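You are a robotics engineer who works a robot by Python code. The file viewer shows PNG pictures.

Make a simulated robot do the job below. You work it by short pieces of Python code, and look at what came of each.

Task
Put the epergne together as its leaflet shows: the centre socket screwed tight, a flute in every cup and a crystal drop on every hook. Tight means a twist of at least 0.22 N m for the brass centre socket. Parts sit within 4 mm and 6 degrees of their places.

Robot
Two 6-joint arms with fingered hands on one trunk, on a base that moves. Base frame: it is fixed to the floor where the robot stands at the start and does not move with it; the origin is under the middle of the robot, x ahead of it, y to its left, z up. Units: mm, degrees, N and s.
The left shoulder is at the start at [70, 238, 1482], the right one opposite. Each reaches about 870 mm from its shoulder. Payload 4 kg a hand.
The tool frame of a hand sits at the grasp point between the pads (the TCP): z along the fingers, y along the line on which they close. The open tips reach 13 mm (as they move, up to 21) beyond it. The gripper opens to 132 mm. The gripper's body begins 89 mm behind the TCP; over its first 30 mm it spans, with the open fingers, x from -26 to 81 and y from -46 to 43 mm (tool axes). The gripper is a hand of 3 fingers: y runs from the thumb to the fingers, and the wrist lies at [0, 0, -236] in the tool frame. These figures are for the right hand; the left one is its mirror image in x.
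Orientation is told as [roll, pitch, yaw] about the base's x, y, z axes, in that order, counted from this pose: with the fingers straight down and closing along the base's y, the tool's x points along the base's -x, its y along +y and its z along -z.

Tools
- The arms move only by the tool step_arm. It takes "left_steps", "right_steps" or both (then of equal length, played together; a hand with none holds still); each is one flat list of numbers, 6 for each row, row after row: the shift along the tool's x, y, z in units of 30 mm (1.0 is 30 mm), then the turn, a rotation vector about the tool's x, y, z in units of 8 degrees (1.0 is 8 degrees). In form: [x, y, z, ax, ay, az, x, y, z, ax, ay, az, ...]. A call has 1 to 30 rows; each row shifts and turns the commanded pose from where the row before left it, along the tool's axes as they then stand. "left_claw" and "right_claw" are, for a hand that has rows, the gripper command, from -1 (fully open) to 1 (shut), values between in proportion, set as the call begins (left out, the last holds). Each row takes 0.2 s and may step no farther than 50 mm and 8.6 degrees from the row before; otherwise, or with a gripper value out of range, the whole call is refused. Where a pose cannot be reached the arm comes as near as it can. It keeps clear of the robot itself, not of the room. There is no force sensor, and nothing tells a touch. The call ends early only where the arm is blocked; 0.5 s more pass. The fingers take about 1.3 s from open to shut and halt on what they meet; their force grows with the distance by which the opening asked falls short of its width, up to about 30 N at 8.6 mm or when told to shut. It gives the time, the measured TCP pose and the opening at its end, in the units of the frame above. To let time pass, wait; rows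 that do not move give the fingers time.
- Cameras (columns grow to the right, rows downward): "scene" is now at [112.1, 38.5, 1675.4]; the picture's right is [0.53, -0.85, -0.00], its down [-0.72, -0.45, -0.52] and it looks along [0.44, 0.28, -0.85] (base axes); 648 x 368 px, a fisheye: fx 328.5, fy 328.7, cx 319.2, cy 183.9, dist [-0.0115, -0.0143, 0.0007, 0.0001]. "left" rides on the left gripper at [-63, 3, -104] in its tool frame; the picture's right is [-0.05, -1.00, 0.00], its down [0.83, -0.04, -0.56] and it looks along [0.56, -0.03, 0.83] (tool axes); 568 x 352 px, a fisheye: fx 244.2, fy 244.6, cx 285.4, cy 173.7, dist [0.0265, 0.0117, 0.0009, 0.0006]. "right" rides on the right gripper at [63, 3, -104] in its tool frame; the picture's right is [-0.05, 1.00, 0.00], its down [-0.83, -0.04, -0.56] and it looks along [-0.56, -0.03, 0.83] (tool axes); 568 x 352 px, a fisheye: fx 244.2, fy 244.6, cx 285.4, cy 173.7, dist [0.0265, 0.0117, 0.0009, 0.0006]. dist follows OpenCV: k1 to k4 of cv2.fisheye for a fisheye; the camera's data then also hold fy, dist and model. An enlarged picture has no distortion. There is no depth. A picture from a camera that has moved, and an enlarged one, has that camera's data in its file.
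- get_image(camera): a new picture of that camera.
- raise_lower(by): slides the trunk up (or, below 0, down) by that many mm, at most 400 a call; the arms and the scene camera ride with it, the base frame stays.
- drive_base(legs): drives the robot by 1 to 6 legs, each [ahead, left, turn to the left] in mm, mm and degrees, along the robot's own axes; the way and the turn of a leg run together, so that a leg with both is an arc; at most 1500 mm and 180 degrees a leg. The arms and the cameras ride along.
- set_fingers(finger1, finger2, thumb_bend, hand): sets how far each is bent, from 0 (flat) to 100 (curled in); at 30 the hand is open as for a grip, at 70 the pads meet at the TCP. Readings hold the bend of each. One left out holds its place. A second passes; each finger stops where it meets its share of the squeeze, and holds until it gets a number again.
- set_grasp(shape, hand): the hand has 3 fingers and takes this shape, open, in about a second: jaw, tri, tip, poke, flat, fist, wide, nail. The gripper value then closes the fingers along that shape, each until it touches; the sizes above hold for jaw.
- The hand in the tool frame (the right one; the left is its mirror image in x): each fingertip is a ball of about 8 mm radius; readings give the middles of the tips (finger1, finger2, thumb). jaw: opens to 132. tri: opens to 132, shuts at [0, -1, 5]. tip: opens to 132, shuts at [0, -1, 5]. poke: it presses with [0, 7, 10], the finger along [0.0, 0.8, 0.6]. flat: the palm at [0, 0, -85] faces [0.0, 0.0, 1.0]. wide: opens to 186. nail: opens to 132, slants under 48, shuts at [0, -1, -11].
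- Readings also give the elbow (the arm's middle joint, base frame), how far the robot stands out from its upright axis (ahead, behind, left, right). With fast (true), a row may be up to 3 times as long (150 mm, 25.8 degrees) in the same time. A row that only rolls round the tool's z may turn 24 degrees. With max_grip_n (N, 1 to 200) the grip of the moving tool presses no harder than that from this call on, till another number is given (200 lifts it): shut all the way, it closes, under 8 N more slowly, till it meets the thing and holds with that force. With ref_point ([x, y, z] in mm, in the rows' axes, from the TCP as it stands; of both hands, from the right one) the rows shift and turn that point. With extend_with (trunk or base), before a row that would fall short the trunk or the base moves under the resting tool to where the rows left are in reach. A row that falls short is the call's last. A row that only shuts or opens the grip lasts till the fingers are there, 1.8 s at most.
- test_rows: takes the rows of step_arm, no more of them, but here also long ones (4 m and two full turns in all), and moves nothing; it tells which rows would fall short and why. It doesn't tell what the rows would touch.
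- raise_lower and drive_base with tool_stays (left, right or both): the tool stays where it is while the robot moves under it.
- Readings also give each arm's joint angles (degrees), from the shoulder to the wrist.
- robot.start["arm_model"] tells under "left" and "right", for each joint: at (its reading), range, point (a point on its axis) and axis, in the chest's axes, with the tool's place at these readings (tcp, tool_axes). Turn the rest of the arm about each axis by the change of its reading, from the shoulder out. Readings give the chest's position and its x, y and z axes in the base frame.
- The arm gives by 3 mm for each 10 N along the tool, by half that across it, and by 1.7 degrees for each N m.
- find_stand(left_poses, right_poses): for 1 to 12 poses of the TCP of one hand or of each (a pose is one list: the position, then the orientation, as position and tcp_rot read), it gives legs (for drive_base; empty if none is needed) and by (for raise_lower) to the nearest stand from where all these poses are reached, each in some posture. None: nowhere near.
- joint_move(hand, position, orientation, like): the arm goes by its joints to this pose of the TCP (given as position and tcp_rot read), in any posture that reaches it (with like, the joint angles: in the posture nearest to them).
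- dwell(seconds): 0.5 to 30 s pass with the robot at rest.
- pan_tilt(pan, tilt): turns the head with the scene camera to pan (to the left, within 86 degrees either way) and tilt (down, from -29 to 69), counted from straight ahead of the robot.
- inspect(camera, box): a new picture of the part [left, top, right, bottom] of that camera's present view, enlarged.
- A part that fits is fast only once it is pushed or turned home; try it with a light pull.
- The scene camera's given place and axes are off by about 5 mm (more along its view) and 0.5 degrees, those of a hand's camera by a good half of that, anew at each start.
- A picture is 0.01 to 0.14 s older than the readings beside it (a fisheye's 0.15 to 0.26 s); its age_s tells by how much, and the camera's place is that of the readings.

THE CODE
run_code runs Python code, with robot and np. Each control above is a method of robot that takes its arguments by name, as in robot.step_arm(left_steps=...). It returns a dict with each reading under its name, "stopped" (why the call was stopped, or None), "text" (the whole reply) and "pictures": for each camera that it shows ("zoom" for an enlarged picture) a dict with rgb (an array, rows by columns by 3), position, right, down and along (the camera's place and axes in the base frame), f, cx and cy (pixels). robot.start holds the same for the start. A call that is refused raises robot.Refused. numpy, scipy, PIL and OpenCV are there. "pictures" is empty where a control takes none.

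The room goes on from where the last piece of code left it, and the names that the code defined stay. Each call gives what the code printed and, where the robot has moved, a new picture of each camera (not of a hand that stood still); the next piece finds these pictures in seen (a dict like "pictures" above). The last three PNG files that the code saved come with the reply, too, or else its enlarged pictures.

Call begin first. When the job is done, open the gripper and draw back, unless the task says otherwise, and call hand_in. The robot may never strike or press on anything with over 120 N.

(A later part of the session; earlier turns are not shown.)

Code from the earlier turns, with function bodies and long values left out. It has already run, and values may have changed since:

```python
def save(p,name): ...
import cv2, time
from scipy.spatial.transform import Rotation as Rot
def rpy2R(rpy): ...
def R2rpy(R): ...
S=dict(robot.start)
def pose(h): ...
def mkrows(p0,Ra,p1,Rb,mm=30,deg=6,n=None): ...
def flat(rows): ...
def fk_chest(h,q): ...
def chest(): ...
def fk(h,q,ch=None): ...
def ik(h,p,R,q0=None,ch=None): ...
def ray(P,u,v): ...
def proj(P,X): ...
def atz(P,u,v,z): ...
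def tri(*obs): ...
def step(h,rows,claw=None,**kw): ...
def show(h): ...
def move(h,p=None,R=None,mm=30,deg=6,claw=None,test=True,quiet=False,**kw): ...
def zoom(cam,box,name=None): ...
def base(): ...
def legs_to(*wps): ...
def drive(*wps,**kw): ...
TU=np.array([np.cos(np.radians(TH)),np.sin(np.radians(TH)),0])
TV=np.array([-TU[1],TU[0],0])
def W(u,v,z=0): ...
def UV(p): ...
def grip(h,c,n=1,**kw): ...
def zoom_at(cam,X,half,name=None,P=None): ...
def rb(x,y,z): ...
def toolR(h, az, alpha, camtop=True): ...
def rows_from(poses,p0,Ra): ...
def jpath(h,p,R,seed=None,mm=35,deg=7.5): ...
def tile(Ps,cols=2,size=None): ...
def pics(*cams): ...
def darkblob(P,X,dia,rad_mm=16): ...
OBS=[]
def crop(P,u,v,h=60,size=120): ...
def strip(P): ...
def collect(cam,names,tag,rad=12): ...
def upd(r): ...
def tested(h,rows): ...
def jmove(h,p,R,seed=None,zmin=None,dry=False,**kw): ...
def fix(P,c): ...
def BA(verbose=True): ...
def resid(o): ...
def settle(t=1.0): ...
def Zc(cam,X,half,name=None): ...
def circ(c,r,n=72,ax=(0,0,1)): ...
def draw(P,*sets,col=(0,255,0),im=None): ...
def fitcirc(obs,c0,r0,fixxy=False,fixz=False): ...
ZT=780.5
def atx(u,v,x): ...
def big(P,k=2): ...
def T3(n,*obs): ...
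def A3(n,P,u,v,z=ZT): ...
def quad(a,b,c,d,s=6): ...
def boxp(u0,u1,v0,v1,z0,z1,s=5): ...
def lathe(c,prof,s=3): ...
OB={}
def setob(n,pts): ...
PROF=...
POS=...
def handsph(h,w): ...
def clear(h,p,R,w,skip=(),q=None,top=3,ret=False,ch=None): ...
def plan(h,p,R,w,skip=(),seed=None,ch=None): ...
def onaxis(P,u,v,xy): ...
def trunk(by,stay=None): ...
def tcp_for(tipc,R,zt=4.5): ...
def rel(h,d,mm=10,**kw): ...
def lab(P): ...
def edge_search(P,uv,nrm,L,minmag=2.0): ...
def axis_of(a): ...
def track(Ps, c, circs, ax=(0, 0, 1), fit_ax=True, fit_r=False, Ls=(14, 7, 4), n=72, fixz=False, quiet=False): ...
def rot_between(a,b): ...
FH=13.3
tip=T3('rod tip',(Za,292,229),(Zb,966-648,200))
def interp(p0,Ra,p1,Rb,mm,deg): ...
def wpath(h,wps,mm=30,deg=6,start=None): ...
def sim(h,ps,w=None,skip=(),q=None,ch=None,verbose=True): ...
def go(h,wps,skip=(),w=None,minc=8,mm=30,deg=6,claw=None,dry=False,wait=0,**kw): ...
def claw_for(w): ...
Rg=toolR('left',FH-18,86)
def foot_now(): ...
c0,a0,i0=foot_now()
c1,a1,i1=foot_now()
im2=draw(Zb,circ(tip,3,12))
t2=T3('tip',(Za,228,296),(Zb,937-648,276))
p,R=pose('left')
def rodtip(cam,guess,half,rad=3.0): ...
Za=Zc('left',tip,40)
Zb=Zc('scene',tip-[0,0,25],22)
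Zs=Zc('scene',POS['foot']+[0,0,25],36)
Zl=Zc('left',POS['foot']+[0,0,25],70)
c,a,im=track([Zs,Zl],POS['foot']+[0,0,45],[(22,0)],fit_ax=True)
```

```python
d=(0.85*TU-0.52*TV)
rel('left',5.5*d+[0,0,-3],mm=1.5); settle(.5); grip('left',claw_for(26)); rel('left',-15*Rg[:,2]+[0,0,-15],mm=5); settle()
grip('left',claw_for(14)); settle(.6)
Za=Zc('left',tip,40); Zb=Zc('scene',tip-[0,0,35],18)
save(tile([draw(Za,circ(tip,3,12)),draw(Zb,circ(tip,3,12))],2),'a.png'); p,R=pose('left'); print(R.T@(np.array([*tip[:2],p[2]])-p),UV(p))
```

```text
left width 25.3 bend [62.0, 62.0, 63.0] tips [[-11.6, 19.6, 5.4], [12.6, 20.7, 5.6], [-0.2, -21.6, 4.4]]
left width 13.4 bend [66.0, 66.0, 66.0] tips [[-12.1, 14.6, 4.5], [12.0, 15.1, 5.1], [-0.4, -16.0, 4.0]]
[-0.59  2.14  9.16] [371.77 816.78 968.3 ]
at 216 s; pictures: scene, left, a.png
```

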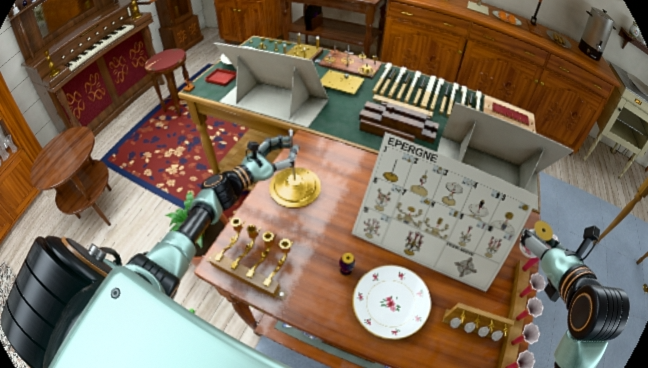

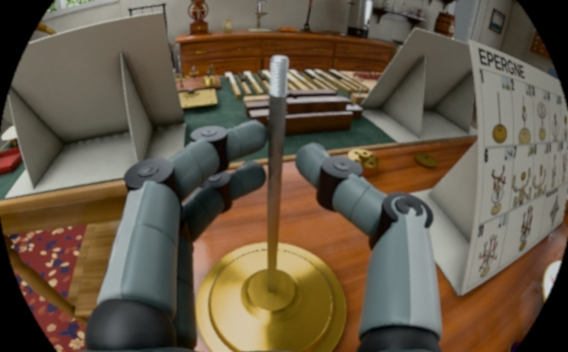

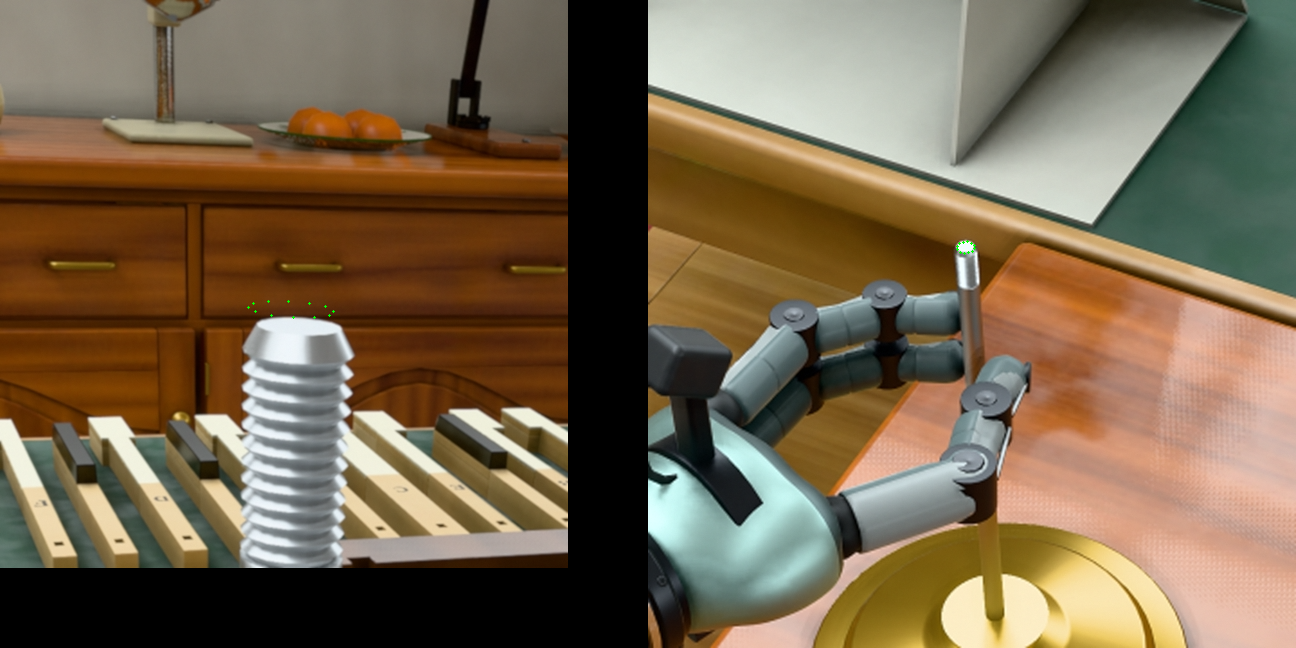

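```python
o,d1=ray(Za,243,352); _,d2=ray(Za,354,352); ang=np.arccos(d1@d2); dist=4/np.sin(ang/2); X=o+(d1+d2)/np.linalg.norm(d1+d2)*dist
Xg=X.copy(); Xg[2]=p[2]; print('rod in tool by width',R.T@(Xg-p), UV(X))
im=draw(Zb,*[circ(p+R@np.array(t),8,24,Zb['along']) for t in S['left_fingertips']]); 
im2=fix(robot.get_image(camera='left')['pictures']['left'],'left'); Z=Zc('left',p+R@[0,0,5],50)
im2=draw(Z,*[circ(p+R@np.array(t),8,24,Z['along']) for t in S['left_fingertips']])
save(tile([im,im2],2),'a.png')
```

```text
rod in tool by width [-0.58  1.46  9.08] [ 380.88  815.36 1015.38]
at 216 s; pictures: a.png
```

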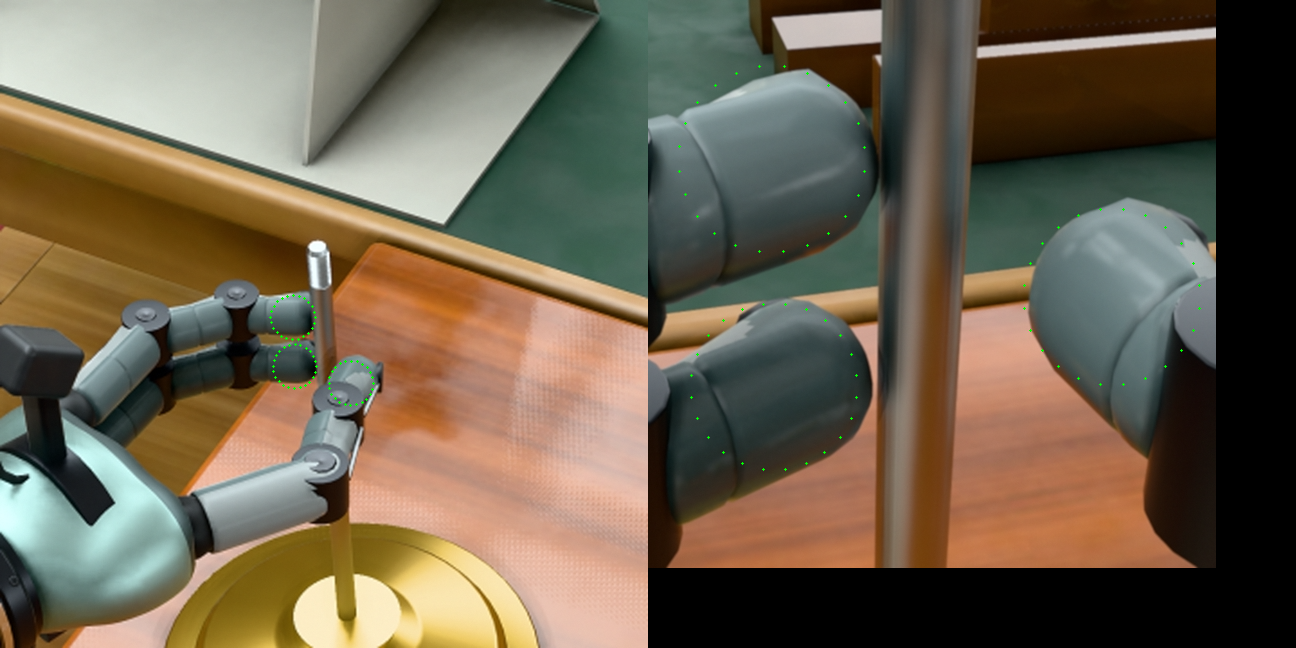

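```python
rel('left',R@[0,2.2,4.0],mm=2); settle(.5)
grip('left',1,max_grip_n=10); settle(.5); print(S['left_fingertips'])
grip('left',1,max_grip_n=200); settle(1); print(S['left_fingertips'])
def rodcheck():
    p,R=pose('left'); Z=Zc('left',p+R@[0,0,5],50); Zs=Zc('scene',POS['foot']+[0,0,25],36); Zl=Zc('left',POS['foot']+[0,0,25],70)
    c,a,im=track([Zs,Zl],POS['foot']+[0,0,40+max(0,p[2]-968)],[(22,0)],fit_ax=True); return [Z]+im
A=rodcheck()
if S['left_fingertips'][0][1]-S['left_fingertips'][2][1]>13:
    rel('left',[0,0,10],mm=2); settle(); show('left'); print(S['left_fingertips']); A+=rodcheck()
save(tile(A,3,400),'a.png')
```

```text
left width 4.8 bend [69.0, 69.0, 69.0] tips [[-12.6, 9.9, 4.0], [12.2, 10.4, 5.3], [0.3, -10.1, 3.1]]
[[-12.6, 9.9, 4.0], [12.2, 10.4, 5.3], [0.3, -10.1, 3.1]]
left width 4.2 bend [70.0, 69.0, 69.0] tips [[-12.3, 9.5, 3.9], [12.2, 10.4, 5.3], [-0.1, -8.9, 2.9]]
[[-12.3, 9.5, 3.9], [12.2, 10.4, 5.3], [-0.1, -8.9, 2.9]]
c [380.16 816.26 822.01] tilt u,v [-1.01  0.63] r [22.] inl 122 / 132
left p [598.7 768.7 969.8] rpy [ -0.9 -85.5  -3.7] w 4.1 q [ 10.   25.9   0.   63.5 132.2 -30.6 -20.7] t 223.3
[[-12.3, 9.5, 3.9], [12.2, 10.4, 5.3], [-0.1, -8.9, 2.9]]
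c [379.73 816.35 822.65] tilt u,v [-0.39  0.18] r [22.] inl 93 / 125
at 223 s; pictures: scene, left, a.png
```

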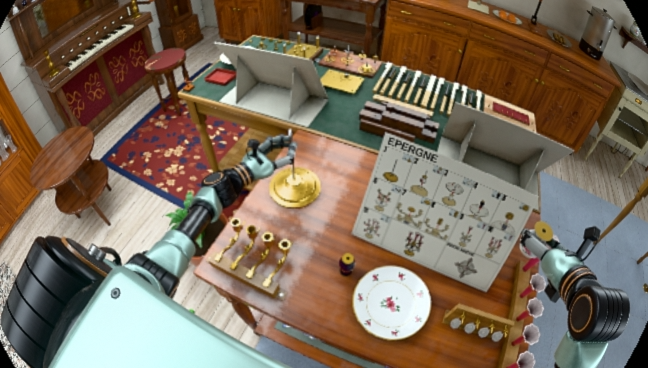

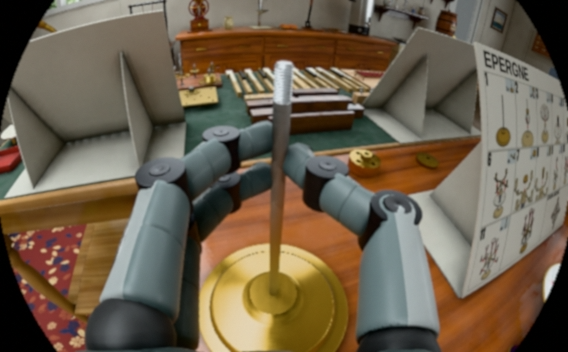

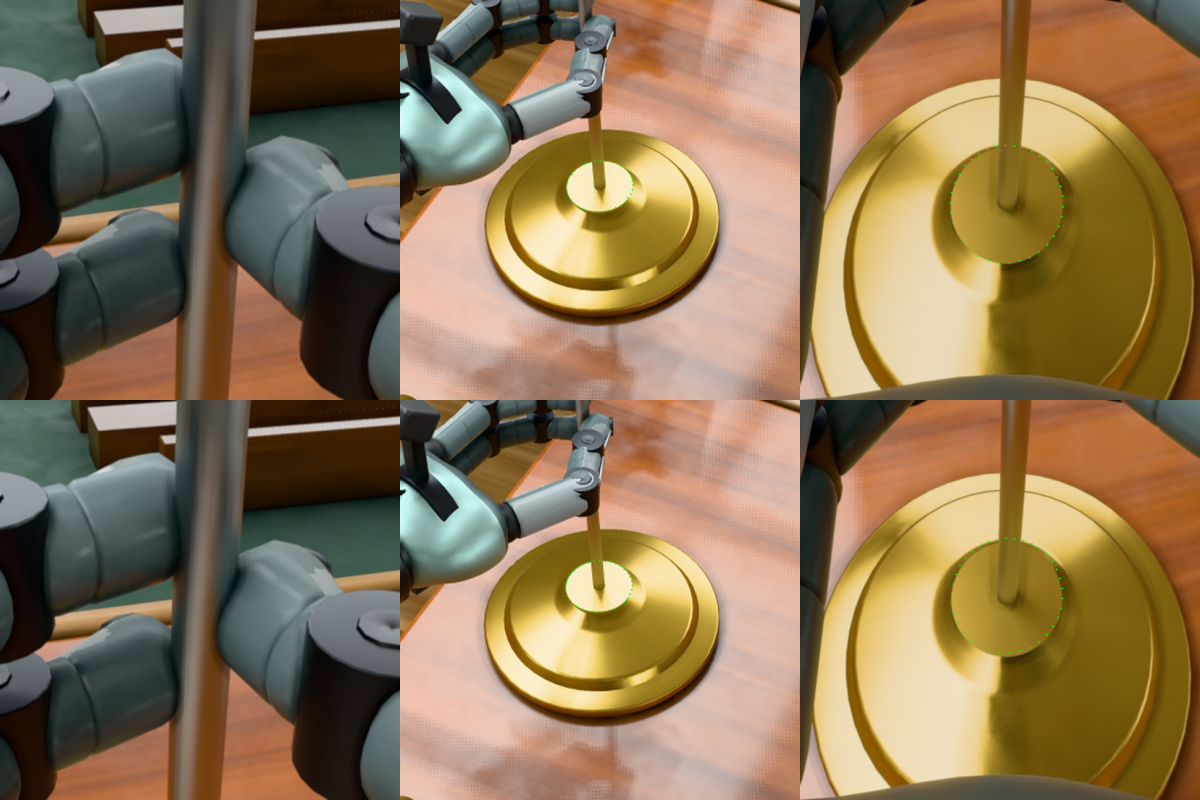

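```python
rel('left',[0,0,12],mm=2); settle(); show('left'); print(S['left_fingertips']); A=rodcheck()
save(tile(A,3,400),'a.png')
```

```text
left p [602.4 766.1 989.5] rpy [  1.  -86.3  -5.8] w 0.5 q [  9.5  26.8   0.   66.7 130.4 -29.3 -17.4] t 226.0
[[-11.9, 1.7, 1.9], [12.0, 3.1, 3.4], [0.7, -0.9, 0.8]]
c [375.62 817.51 844.21] tilt u,v [-34.02 -14.26] r [22.] inl 15 / 28
at 226 s; pictures: scene, left, a.png
```

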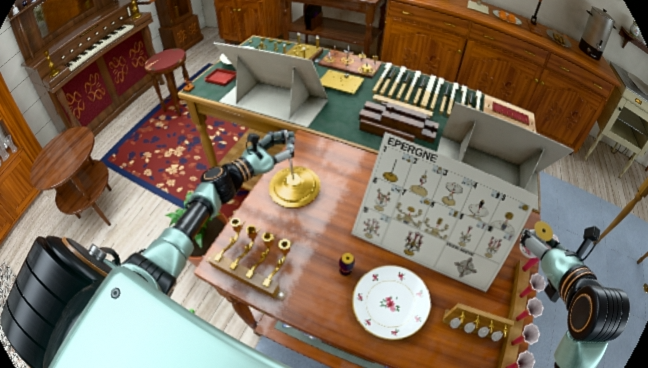

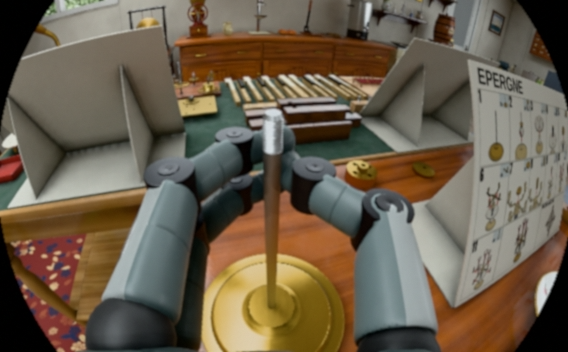

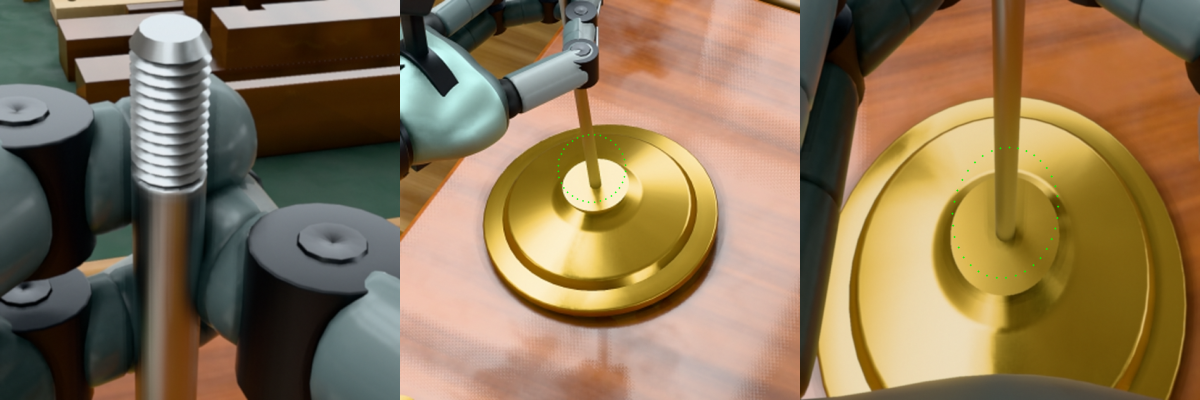

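```python
p,R=pose('left'); print(UV(p))
rel('left',12*d+[0,0,-4],mm=1.5); settle(.5); grip('left',claw_for(40)); settle(.5)
p,R=pose('left'); rel('left',-10*R[:,2],mm=5); settle()
Za=Zc('left',tip,40); Zb=Zc('scene',tip-[0,0,35],18)
save(tile([draw(Za,circ(tip,3,12)),draw(Zb,circ(tip,3,12))],2),'a.png')
Rg=toolR('left',FH+10,62)
for u,v in((381,816),(330,750),(283,690)): plan('left',W(u,v,848)+14*Rg[:,2],Rg,10,skip=['foot'])
```

```text
[379.97 814.53 989.5 ]
left width 40.4 bend [58.0, 58.0, 58.0] tips [[-11.7, 28.2, 4.7], [11.9, 28.1, 4.8], [-0.2, -29.0, 3.8]]
ik 5.8 [ 17.96  10.75   0.    51.92 164.     8.75 -61.98] [(30.2, 'arms', 'wrist'), (39.5, 'table', 'ftip'), (103.8, 'armrack', 'forearm')]
ik 0.0 [  5.57   5.09   0.    70.5  157.65  16.12 -59.39] [(14.5, 'arms', 'flange'), (39.5, 'table', 'ftip'), (75.6, 'armrack', 'wrist')]
ik 0.0 [ -3.29  -2.83   0.    80.67 145.94  18.27 -55.1 ] [(7.4, 'arms', 'fbase'), (39.5, 'table', 'ftip'), (57.8, 'bal', 'palm')]
at 232 s; pictures: scene, left, a.png
```

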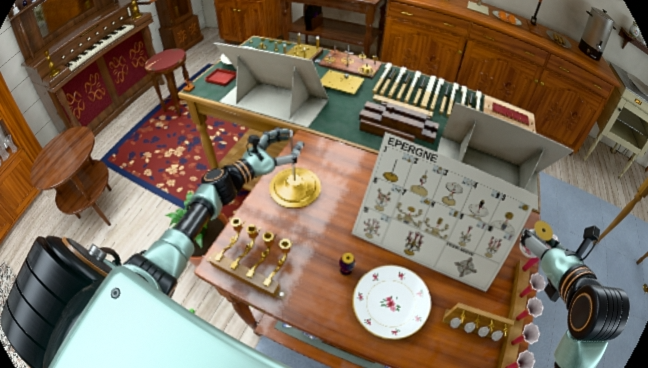

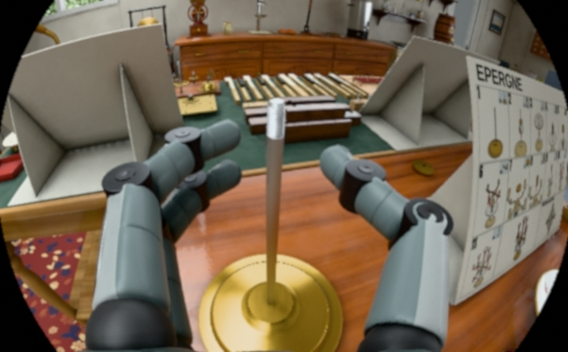

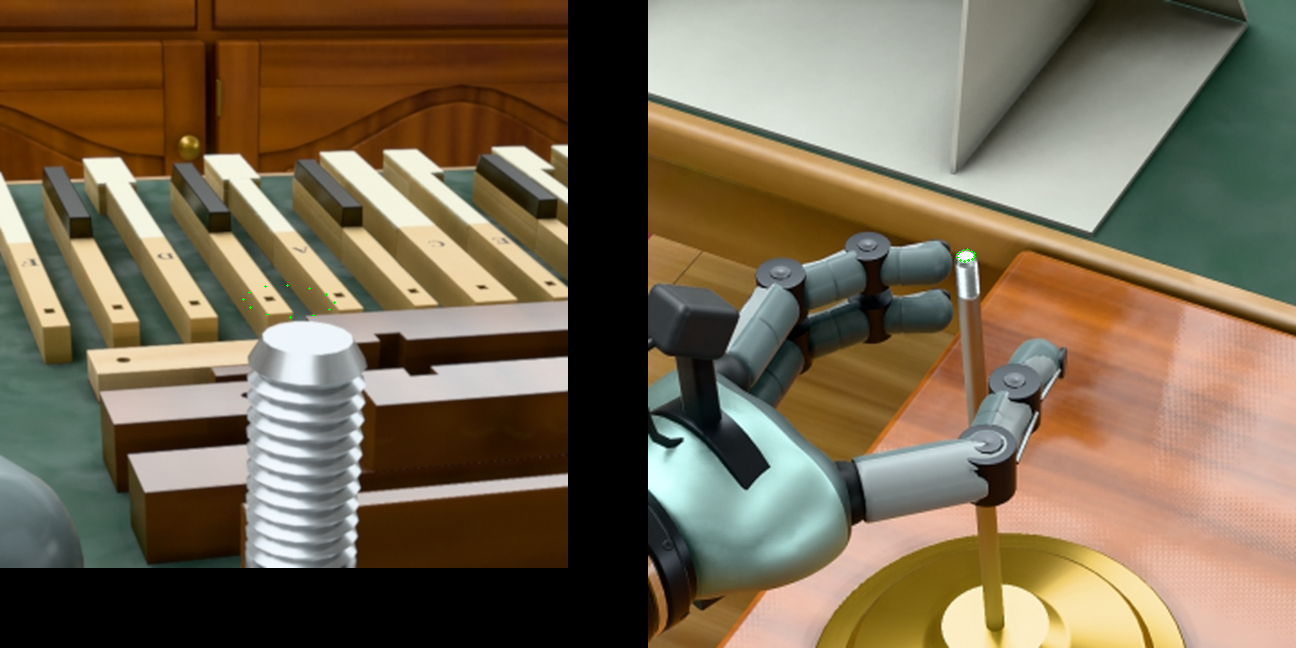

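```python
p,R=pose('left'); grip('left',claw_for(60))
go('left',[(p-25*R[:,2],None),(W(365,818,950),toolR('left',FH-15,56))],w=60)
trunk(-110,'left')
Rg=toolR('left',FH+8,56)
for u,v in((381,816),(330,750),(283,690)): plan('left',W(u,v,852)+14*Rg[:,2],Rg,10,skip=['foot'])
go('left',[(W(372,815,900),Rg),(W(381,816,852)+16*Rg[:,2],Rg,15)],w=60,wait=.6)
```

```text
left width 59.2 bend [52.0, 52.0, 52.0] tips [[-12.2, 37.8, 5.6], [12.0, 37.6, 5.1], [-0.1, -37.9, 2.8]]
sim left: n=7 ikerr 0.0 dq 17 qend [ 11.  28.  79.  54. -40.  58.] j1min 26.0 [(23.7, 'foot', 'ftip'), (81.6, 'arms', 'wrist'), (119.3, 'armrack', 'wrist')]
left at [365.65 820.9  948.7 ] err [-0.   3.  -1.3] 0.2 w 59.4
chest [36.3, 246.4, 1262.6]
left p [587.4 769.1 951.1] rpy [  0.1 -55.9  -2. ] w 59.4 q [ 12.9  36.7   0.   94.4  50.2 -51.7  74.9] t 236.8
right p [ 573.3  142.  1026.2] rpy [-18.4  51.9 178.2] w 40.6 q [ -2.9   8.6   0.  143.1  11.  -85.  105.6] t 236.8
ik 0.0 [ 14.25  16.9    0.    81.19   9.3  -40.12  98.61] [(42.4, 'table', 'ftip'), (54.2, 'arms', 'wrist'), (91.0, 'armrack', 'forearm')]
ik 0.0 [  4.36   9.     0.    95.92  -1.51 -45.   102.67] [(29.4, 'arms', 'flange'), (42.5, 'table', 'ftip'), (83.8, 'armrack', 'forearm')]
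ik 0.0 [ -3.94  -2.26   0.   105.7  -10.9  -46.27 100.19] [(16.8, 'arms', 'fbase'), (42.5, 'table', 'ftip'), (63.5, 'leaflet', 'tbase')]
sim left: n=9 ikerr 0.0 dq 10 qend [ 15.  17.  81.   9. -40.  98.] j1min 17.0 [(11.6, 'foot', 'ftip'), (41.3, 'table', 'ftip'), (53.2, 'arms', 'wrist')]
left at [393.98 815.95 840.6 ] err [ 0.3 -1.9 -2.5] 0.5 w 59.5
at 240 s; pictures: scene, right, left
```

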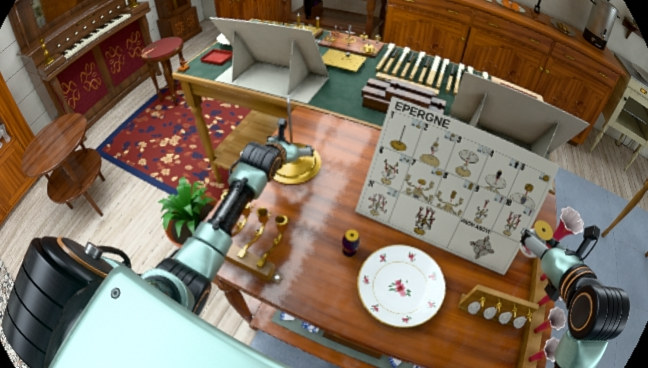

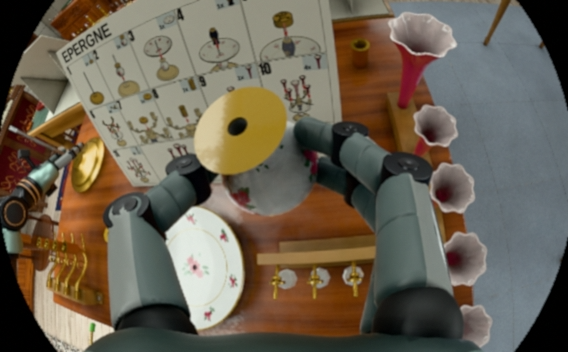

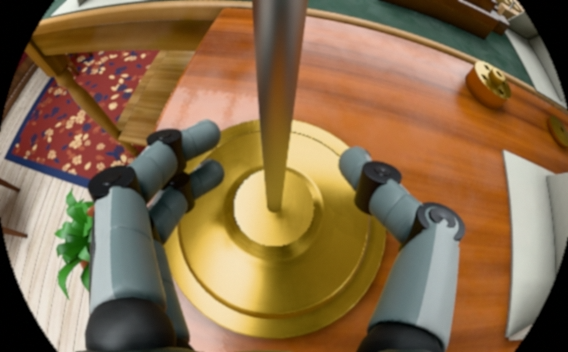

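```python
rel('left',[0,0,7]); grip('left',1,max_grip_n=200); settle(.5)
dd=W(283,690)-W(381,816); dd/=np.linalg.norm(dd)
def collar(guess,cams=('left',),show_=True):
    Zs=[Zc(c,guess,70 if c!='scene' else 30) for c in cams]; c,a,im=track(Zs,guess,[(22,0)],fit_ax=False,fixz=True,Ls=(30,14,7,4)); return c,im
rel('left',35*dd,mm=3); settle(); show('left'); print(S['left_fingertips'], UV(pose('left')[0]))
```

```text
left width 0.2 bend [72.0, 72.0, 72.0] tips [[-12.2, 2.9, 3.7], [11.9, 1.9, 5.7], [-0.4, -5.2, 1.6]]
left p [604.6 745.9 848.8] rpy [  0.7 -56.4  20.8] w 0.2 q [ 10.4  14.4   0.   88.5   4.3 -43.  101.3] t 247.3
[[-12.9, -0.2, 3.7], [11.8, 2.5, 5.8], [-0.1, 2.0, 0.1]] [377.47 794.37 848.8 ]
at 247 s; pictures: scene, left
```

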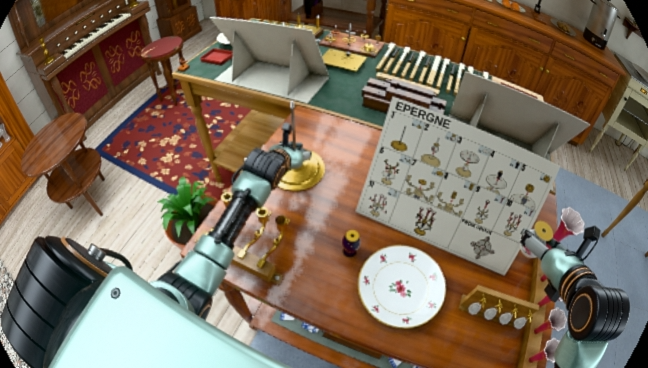

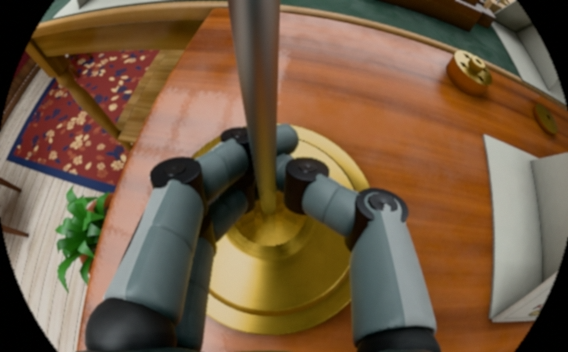

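```python
def brightblob(Z,X,rad=12):
    g=Z['rgb'].astype(np.float32).min(2); u,v=proj(Z,X); s=Z['f']/((X-Z['position'])@Z['along']); r=3*s
    resp=cv2.GaussianBlur(g,(0,0),r*.6)-cv2.GaussianBlur(g,(0,0),r*2.5); yy,xx=np.mgrid[:g.shape[0],:g.shape[1]]
    k=np.argmax(np.where(np.hypot(xx-u,yy-v)<rad*s,resp,-1e9)); y,x=divmod(k,g.shape[1]); return x,y
ZTIP=1016.5
def footpos(guess):
    Zs=Zc('scene',[*guess[:2],ZTIP],20); x,y=brightblob(Zs,np.array([*guess[:2],ZTIP]),25); t=atz(Zs,x,y,ZTIP); print('tip',UV(t)); 
    Zl=Zc('left',[*guess[:2],825],50)
    return t,[draw(Zs,circ(t,3,10)),draw(Zl,circ([*t[:2],820.5],4,10),circ([*t[:2],820.5],22,30))]
t,im=footpos(W(370,798)); save(tile(im,2),'a.png')
```

```text
tip [ 348.13  789.85 1016.5 ]
at 247 s; pictures: a.png
```

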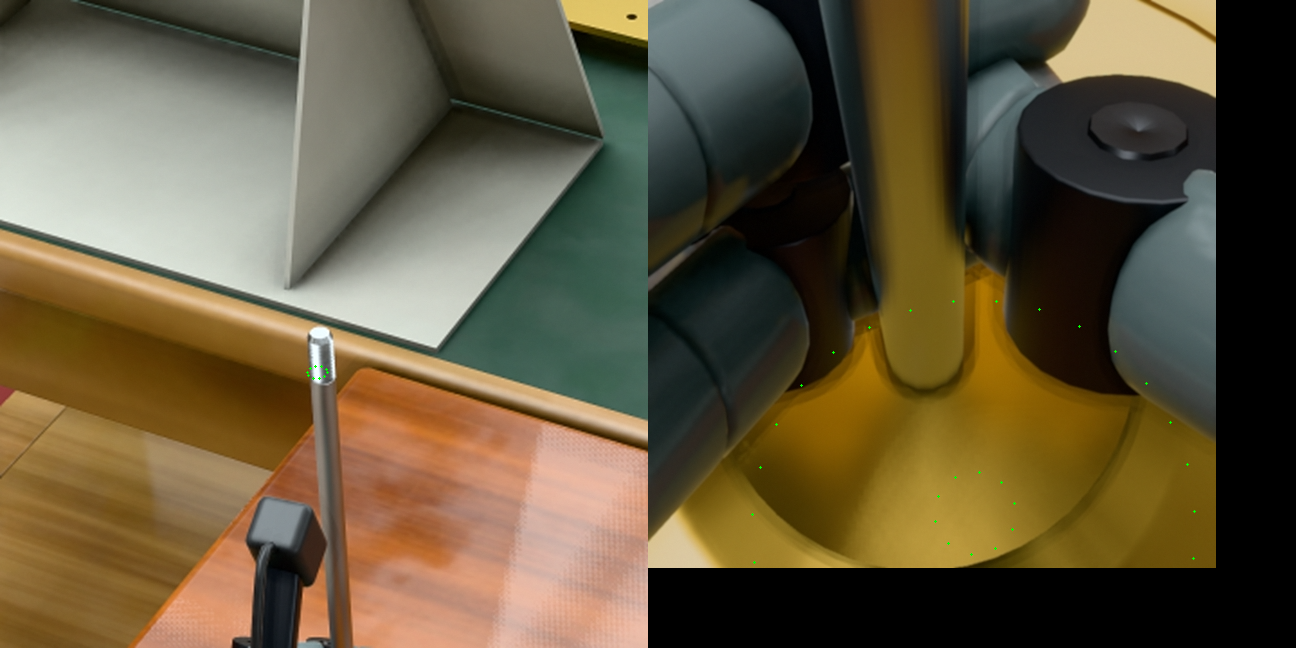

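```python
Zs=Zc('scene',[*W(370,798)[:2],ZTIP],20); Zl=Zc('left',[*W(370,798)[:2],825],50)
print(UV(atz(Zs,320,332,ZTIP)),UV(atz(Zl,925-648,355,820.5)))
b=atz(Zl,925-648,355,820.5); off=pose('left')[0]-b; print('offset',off@TU,off@TV)
tgt=W(325,745,820.5); rel('left',tgt-b,mm=4); settle(); print(UV(pose('left')[0]),S['left_fingertips'])
Zs=Zc('scene',W(300,720,880),75,'a.png')
```

```text
[ 366.03  798.44 1016.5 ] [362.93 797.87 820.5 ]
offset 14.537267607896185 -3.5029153622420464
[339.42 740.78 849.1 ] [[-12.4, -0.7, 2.8], [11.8, 2.5, 5.8], [0.0, 3.1, -0.7]]
at 252 s; pictures: scene, left, a.png
```

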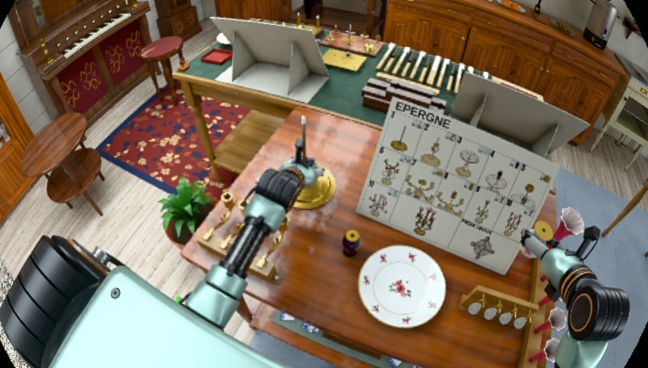

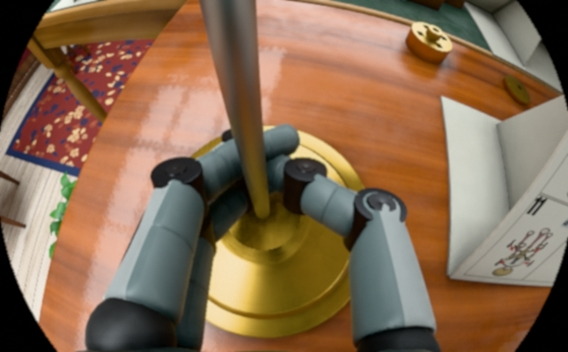

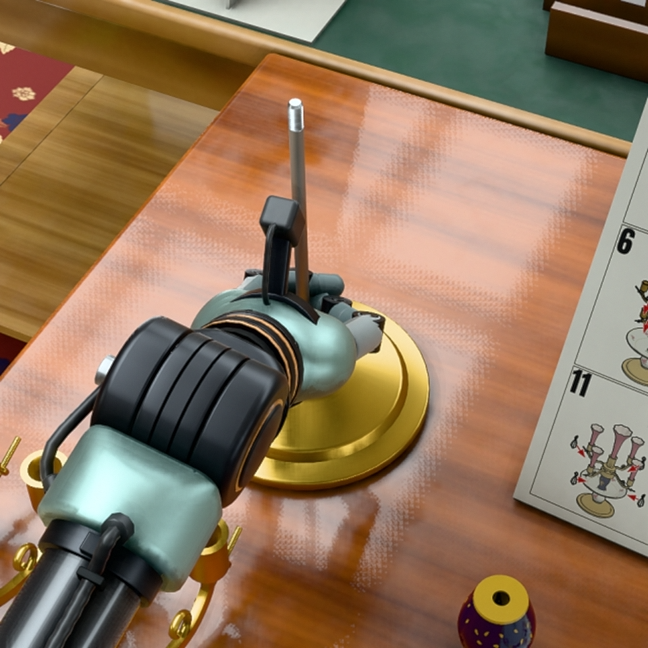

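```python
rel('left',-6*dd,mm=3); grip('left',claw_for(66))
POS['foot']=W(326,746,ZT); setob('foot',lathe(POS['foot'],PROF['foot']))
del OB['knop']
p,R=pose('left')
Rb=toolR('left',FH-22,55)
go('left',[(p+[0,0,60],None),(p+[0,0,75]-55*TU,None),(W(160,600,900),Rb),(W(150,583,860),Rb)],w=66,wait=1,minc=5)
T=collect('left',['bal'],'l61',6); print(resid(OBS[-1]))
Za=Zc('left',POS['bal']+[0,0,40],75); Zb=Zc('scene',POS['bal']+[0,0,40],28)
f=lambda Z: draw(Z,*[circ(POS['bal']+[0,0,z],r,30) for r,z in[(14,75),(21,46),(17,0)]])
save(tile([f(Za),f(Zb)],2),'a.png')
```

```text
left width 65.6 bend [50.0, 50.0, 50.0] tips [[-11.8, 40.9, 4.1], [12.0, 39.8, 4.8], [-0.6, -41.7, 3.7]]
sim left: n=13 ikerr 0.0 dq 7 qend [-28.  -8. 129.  21. -52.  56.] j1min -8.0 [(16.6, 'foot', 'cam'), (31.2, 'bal', 'ftip'), (36.7, 'arms', 'ftip')]
left at [148.97 584.1  858.5 ] err [-1.3  0.8 -1.5] 0.3 w 65.9
[ 0.35  1.08 -0.09]
at 260 s; pictures: scene, left, a.png
```

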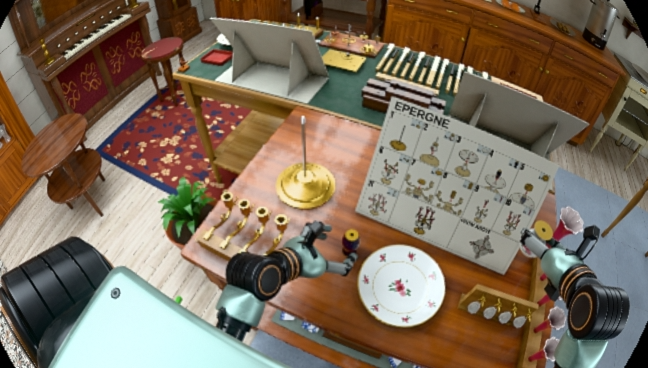

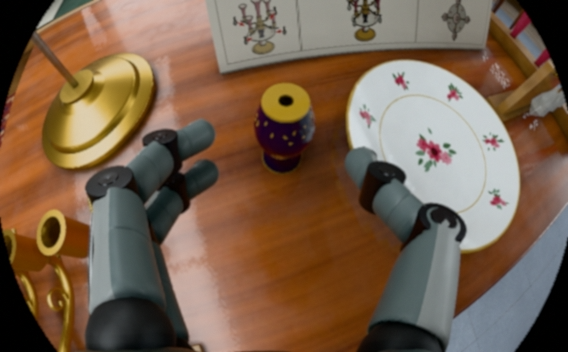

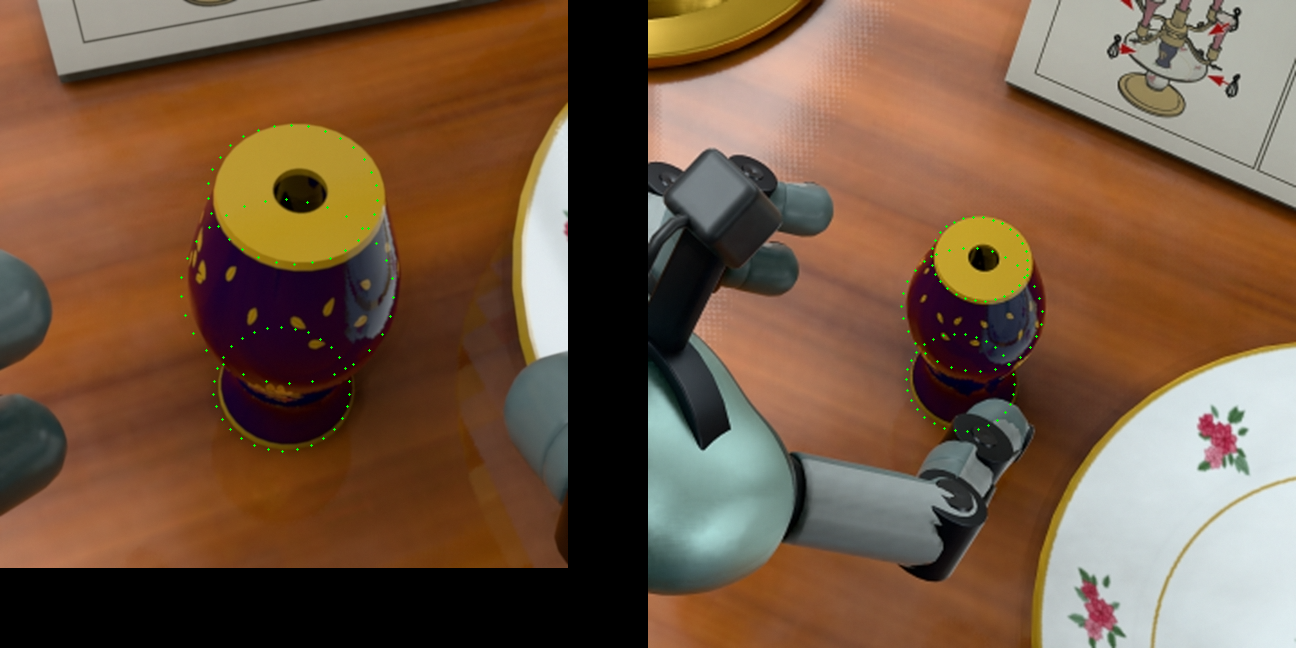

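```python
reading=pose if 'reading' not in globals() else reading
CMD={h:reading(h) for h in('left','right')}; NB={'left':1,'right':1}; LOG=[]
def resync(*hs):
    for h in hs or('left','right'): CMD[h]=reading(h); NB[h]=1
def pose(h): return CMD[h][0].copy(),CMD[h][1].copy()
def apply_rows(h,rows):
    p,R=CMD[h]
    for r in rows: p=p+R@np.array(r[:3])*30; R=R@Rot.from_rotvec(np.radians(np.array(r[3:])*8)).as_matrix()
    CMD[h]=(p,R)
def blend(h):
    p,R=CMD[h]; pr,Rr=reading(h); e=pr-p; er=Rot.from_matrix(Rr@R.T).as_rotvec(); LOG.append((h,*e.round(1),*np.degrees(er).round(2)))
    NB[h]=min(NB[h]+1,4); K=1/NB[h]; CMD[h]=(p+K*e,Rot.from_rotvec(K*er).as_matrix()@R)
def step(h,rows,claw=None,**kw):
    r=None
    for i in range(0,len(rows),30):
        a={h+'_steps':flat(rows[i:i+30])}
        if claw is not None: a[h+'_claw']=claw
        r=upd(robot.step_arm(**a,**kw)); apply_rows(h,rows[i:i+30])
        if r.get('stopped') or np.linalg.norm(reading(h)[0]-CMD[h][0])>15:
            print('!! off by',reading(h)[0]-CMD[h][0]); resync(h); raise RuntimeError('move ended early: '+str(r.get('stopped')))
    return r
def go(h,wps,skip=(),w=None,minc=8,mm=30,deg=6,claw=None,dry=False,wait=0.6,free=True,**kw):
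    ps=wpath(h,wps,mm,deg); e,c,dq,q=sim(h,ps,w,skip)
    if dry: return
    if e>3 or c<minc or dq>35: raise RuntimeError('path refused by my check')
    rows=rows_from(ps,*pose(h)); tested(h,rows); r=step(h,rows,claw,**kw)
    if wait: settle(wait)
    p,R=reading(h); print(h,'at',UV(p),'err',(p-ps[-1][0]).round(1),np.degrees(Rot.from_matrix(R@ps[-1][1].T).magnitude()).round(1),'w',S[h+'_width'])
    if free and wait: blend(h)
    return r
def drive(*wps,**kw):
    r=upd(robot.drive_base(legs=legs_to(*wps),**kw)); settle(.6); resync(); print('base',UV([*base()[:2],0])[:2],round(base()[2]-13.3,1),'t',S['clock']); return r
def trunk(by,stay=None):
    r=upd(robot.raise_lower(by=by,**({'tool_stays':stay} if stay else {}))); settle(.6); resync(); print('chest z',S['chest position'][2],'L',UV(pose('left')[0]),'R',UV(pose('right')[0]))
g=tcp_for(POS['bal']+[0,0,46],Rb)
go('left',[(g+[0,0,12]-8*Rb[:,2],Rb,12)],skip=['bal'],w=66)
go('left',[(g,Rb,5)],skip=['bal'],w=66)
def baltop(h,guess): 
    Z=Zc(h,guess,45); c,a,im=track([Z],guess,[(14,0)],Ls=(30,14,7,4),fit_r=False); return c,a,im[0]
c,a,i0=baltop('left',POS['bal']+[0,0,75]); p,R=reading('left'); print('axis in tool',R.T@(c-[0,0,29]-p))
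grip('left',claw_for(44)); grip('left',claw_for(30)); settle(.6); c,a,i1=baltop('left',c)
save(tile([i0,i1],2),'a.png')
```

```text
sim left: n=3 ikerr 0.0 dq 2 qend [-22. -10. 122.  19. -51.  55.] j1min -10.0 [(25.9, 'dish', 'ttip'), (44.0, 'table', 'ftip'), (51.7, 'arms', 'fbase')]
Traceback (most recent call last):
  File "code57", line 37, in <module>
    go('left',[(g+[0,0,12]-8*Rb[:,2],Rb,12)],skip=['bal'],w=66)
    ~~^^^^^^^^^^^^^^^^^^^^^^^^^^^^^^^^^^^^^^^^^^^^^^^^^^^^^^^^^
  File "code57", line 27, in go
    rows=rows_from(ps,*pose(h)); tested(h,rows); r=step(h,rows,claw,**kw)
                                 ~~~~~~^^^^^^^^
  File "code21", line 11, in tested
    if 'fall short' in t: raise RuntimeError('NOT MOVED: '+t[:500])
                          ^^^^^^^^^^^^^^^^^^^^^^^^^^^^^^^^^^^^^^^^^
RuntimeError: NOT MOVED: left hand would fall short: row 2, 3 (row 2: the arm would meet the robot's body; short by 6.0 mm and 0.0 degrees; the last pose is in reach with the trunk moved by 50.0 mm; with extend_with the robot looks for a place from which the rows are in reach)
left fingertips at the last pose, as now bent (base frame): [[481.0, 521.0, 853.0], [468.0, 523.0, 834.0], [461.0, 440.0, 844.0]]
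at 260 s; pictures: scene
```

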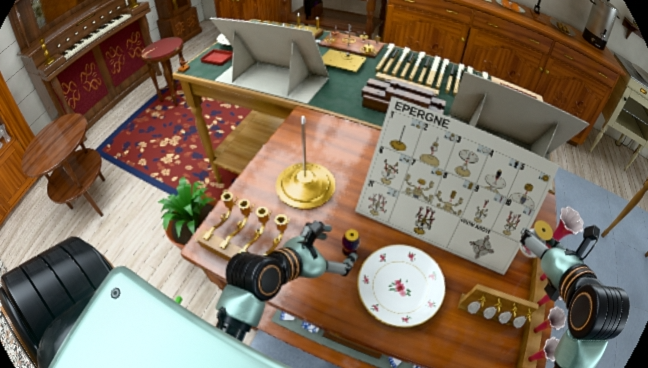

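```python
Rb=toolR('left',FH-32,55); g=tcp_for(POS['bal']+[0,0,46],Rb)
go('left',[(g+[0,0,12]-8*Rb[:,2],Rb,12)],skip=['bal'],w=66)
go('left',[(g,Rb,5)],skip=['bal'],w=66)
def baltop(h,guess): 
    Z=Zc(h,guess,45); c,a,im=track([Z],guess,[(14,0)],Ls=(30,14,7,4),fit_r=False); return c,a,im[0]
c,a,i0=baltop('left',POS['bal']+[0,0,75]); p,R=reading('left'); print('axis in tool',R.T@(c-[0,0,29]-p))
grip('left',claw_for(44)); grip('left',claw_for(30)); settle(.6); c,a,i1=baltop('left',c)
save(tile([i0,i1],2),'a.png')
```

```text
sim left: n=3 ikerr 0.0 dq 4 qend [-19.   0. 120.  32. -55.  51.] j1min -7.0 [(27.0, 'dish', 'ttip'), (44.0, 'table', 'ftip'), (50.3, 'arms', 'fbase')]
left at [179.5  571.54 846.3 ] err [-0.6 -0.7  0.6] 0.4 w 65.9
sim left: n=4 ikerr 0.0 dq 1 qend [-18.  -1. 117.  33. -53.  49.] j1min -1.0 [(11.1, 'dish', 'ttip'), (27.5, 'table', 'ftip'), (53.8, 'armrack', 'flange')]
left at [185.97 566.31 830.4 ] err [ 0.7 -2.2  1.3] 0.4 w 65.9
c [186.84 566.19 856.31] tilt u,v [-1.99  1.68] r [14.] inl 69 / 72
axis in tool [2.06 0.38 2.44]
left width 45.3 bend [57.0, 57.0, 56.0] tips [[-11.1, 30.8, 4.1], [11.5, 30.9, 5.3], [-0.7, -31.4, 3.7]]
left width 34.9 bend [61.0, 60.0, 59.0] tips [[-11.0, 23.4, 5.2], [12.1, 24.9, 4.8], [0.2, -24.4, 2.6]]
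c [186.6  567.37 856.42] tilt u,v [-2.52  1.42] r [14.] inl 68 / 71
at 267 s; pictures: scene, left, a.png
```

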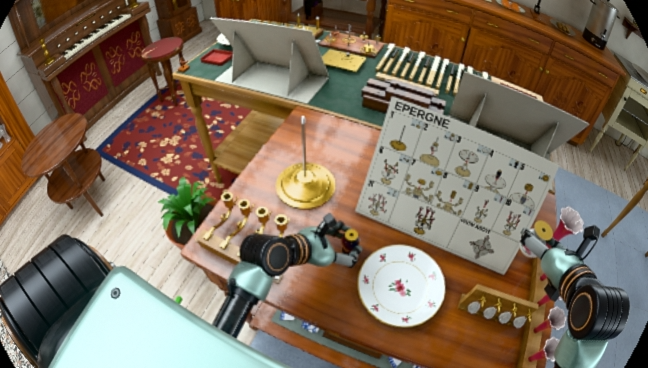

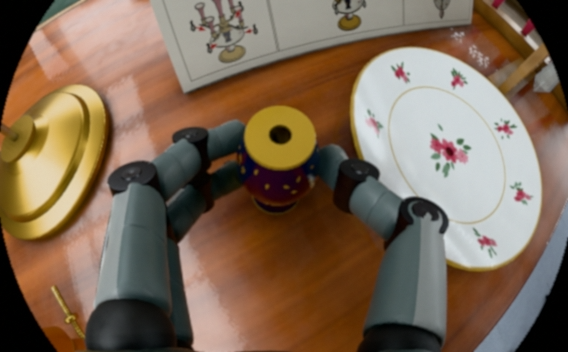

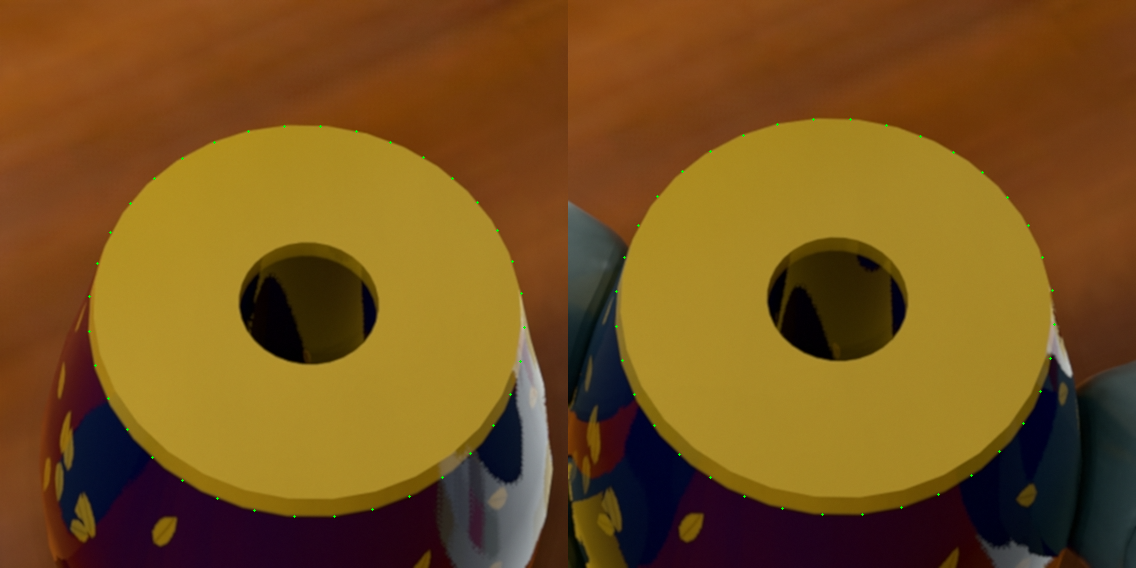

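```python
p,R=pose('left'); z0=p[2]; del OB['bal']
go('left',[(p+[0,0,20],None,5)],minc=5); c,a,i0=baltop('left',c+[0,0,20]); print(S['left_fingertips'])
R2=toolR('left',FH+5,55)
go('left',[(p+[0,0,110],None),(W(200,740,z0+110),toolR('left',FH-5,55)),(W(250,870,z0+110),R2),(W(385,868,z0+100),R2),(W(385,868,z0+12),R2)],mm=20)
p,R=reading('left'); cc,a,i1=baltop('left',p+R@[0,0,3]+[0,0,28]); print(S['left_fingertips'])
save(tile([i0,i1],2),'a.png')
```

```text
sim left: n=4 ikerr 0.0 dq 1 qend [-18.  -1. 120.  31. -56.  51.] j1min -1.0 [(24.3, 'dish', 'tmid'), (32.9, 'table', 'ftip'), (58.5, 'armrack', 'flange')]
left at [185.89 568.59 852.4 ] err [-0.1  0.7  2.9] 0.2 w 34.1
c [186.97 568.12 876.52] tilt u,v [-3.33  1.55] r [14.] inl 69 / 72
[[-11.0, 23.4, 5.2], [12.1, 24.9, 4.8], [-0.6, -25.7, 4.3]]
sim left: n=33 ikerr 0.0 dq 12 qend [ 14.  25.  78.  25. -38.  90.] j1min -1.0 [(39.9, 'table', 'ftip'), (42.1, 'foot', 'tbase'), (52.4, 'dish', 'ttip')]
left at [386.11 869.19 839.6 ] err [ 0.8  1.4 -1.9] 0.3 w 34.3
c [388.03 868.25 863.98] tilt u,v [-2.51 -1.36] r [14.] inl 70 / 72
[[-12.2, 23.1, 5.9], [12.1, 24.9, 4.8], [0.1, -25.6, 4.0]]
at 277 s; pictures: scene, left, a.png
```

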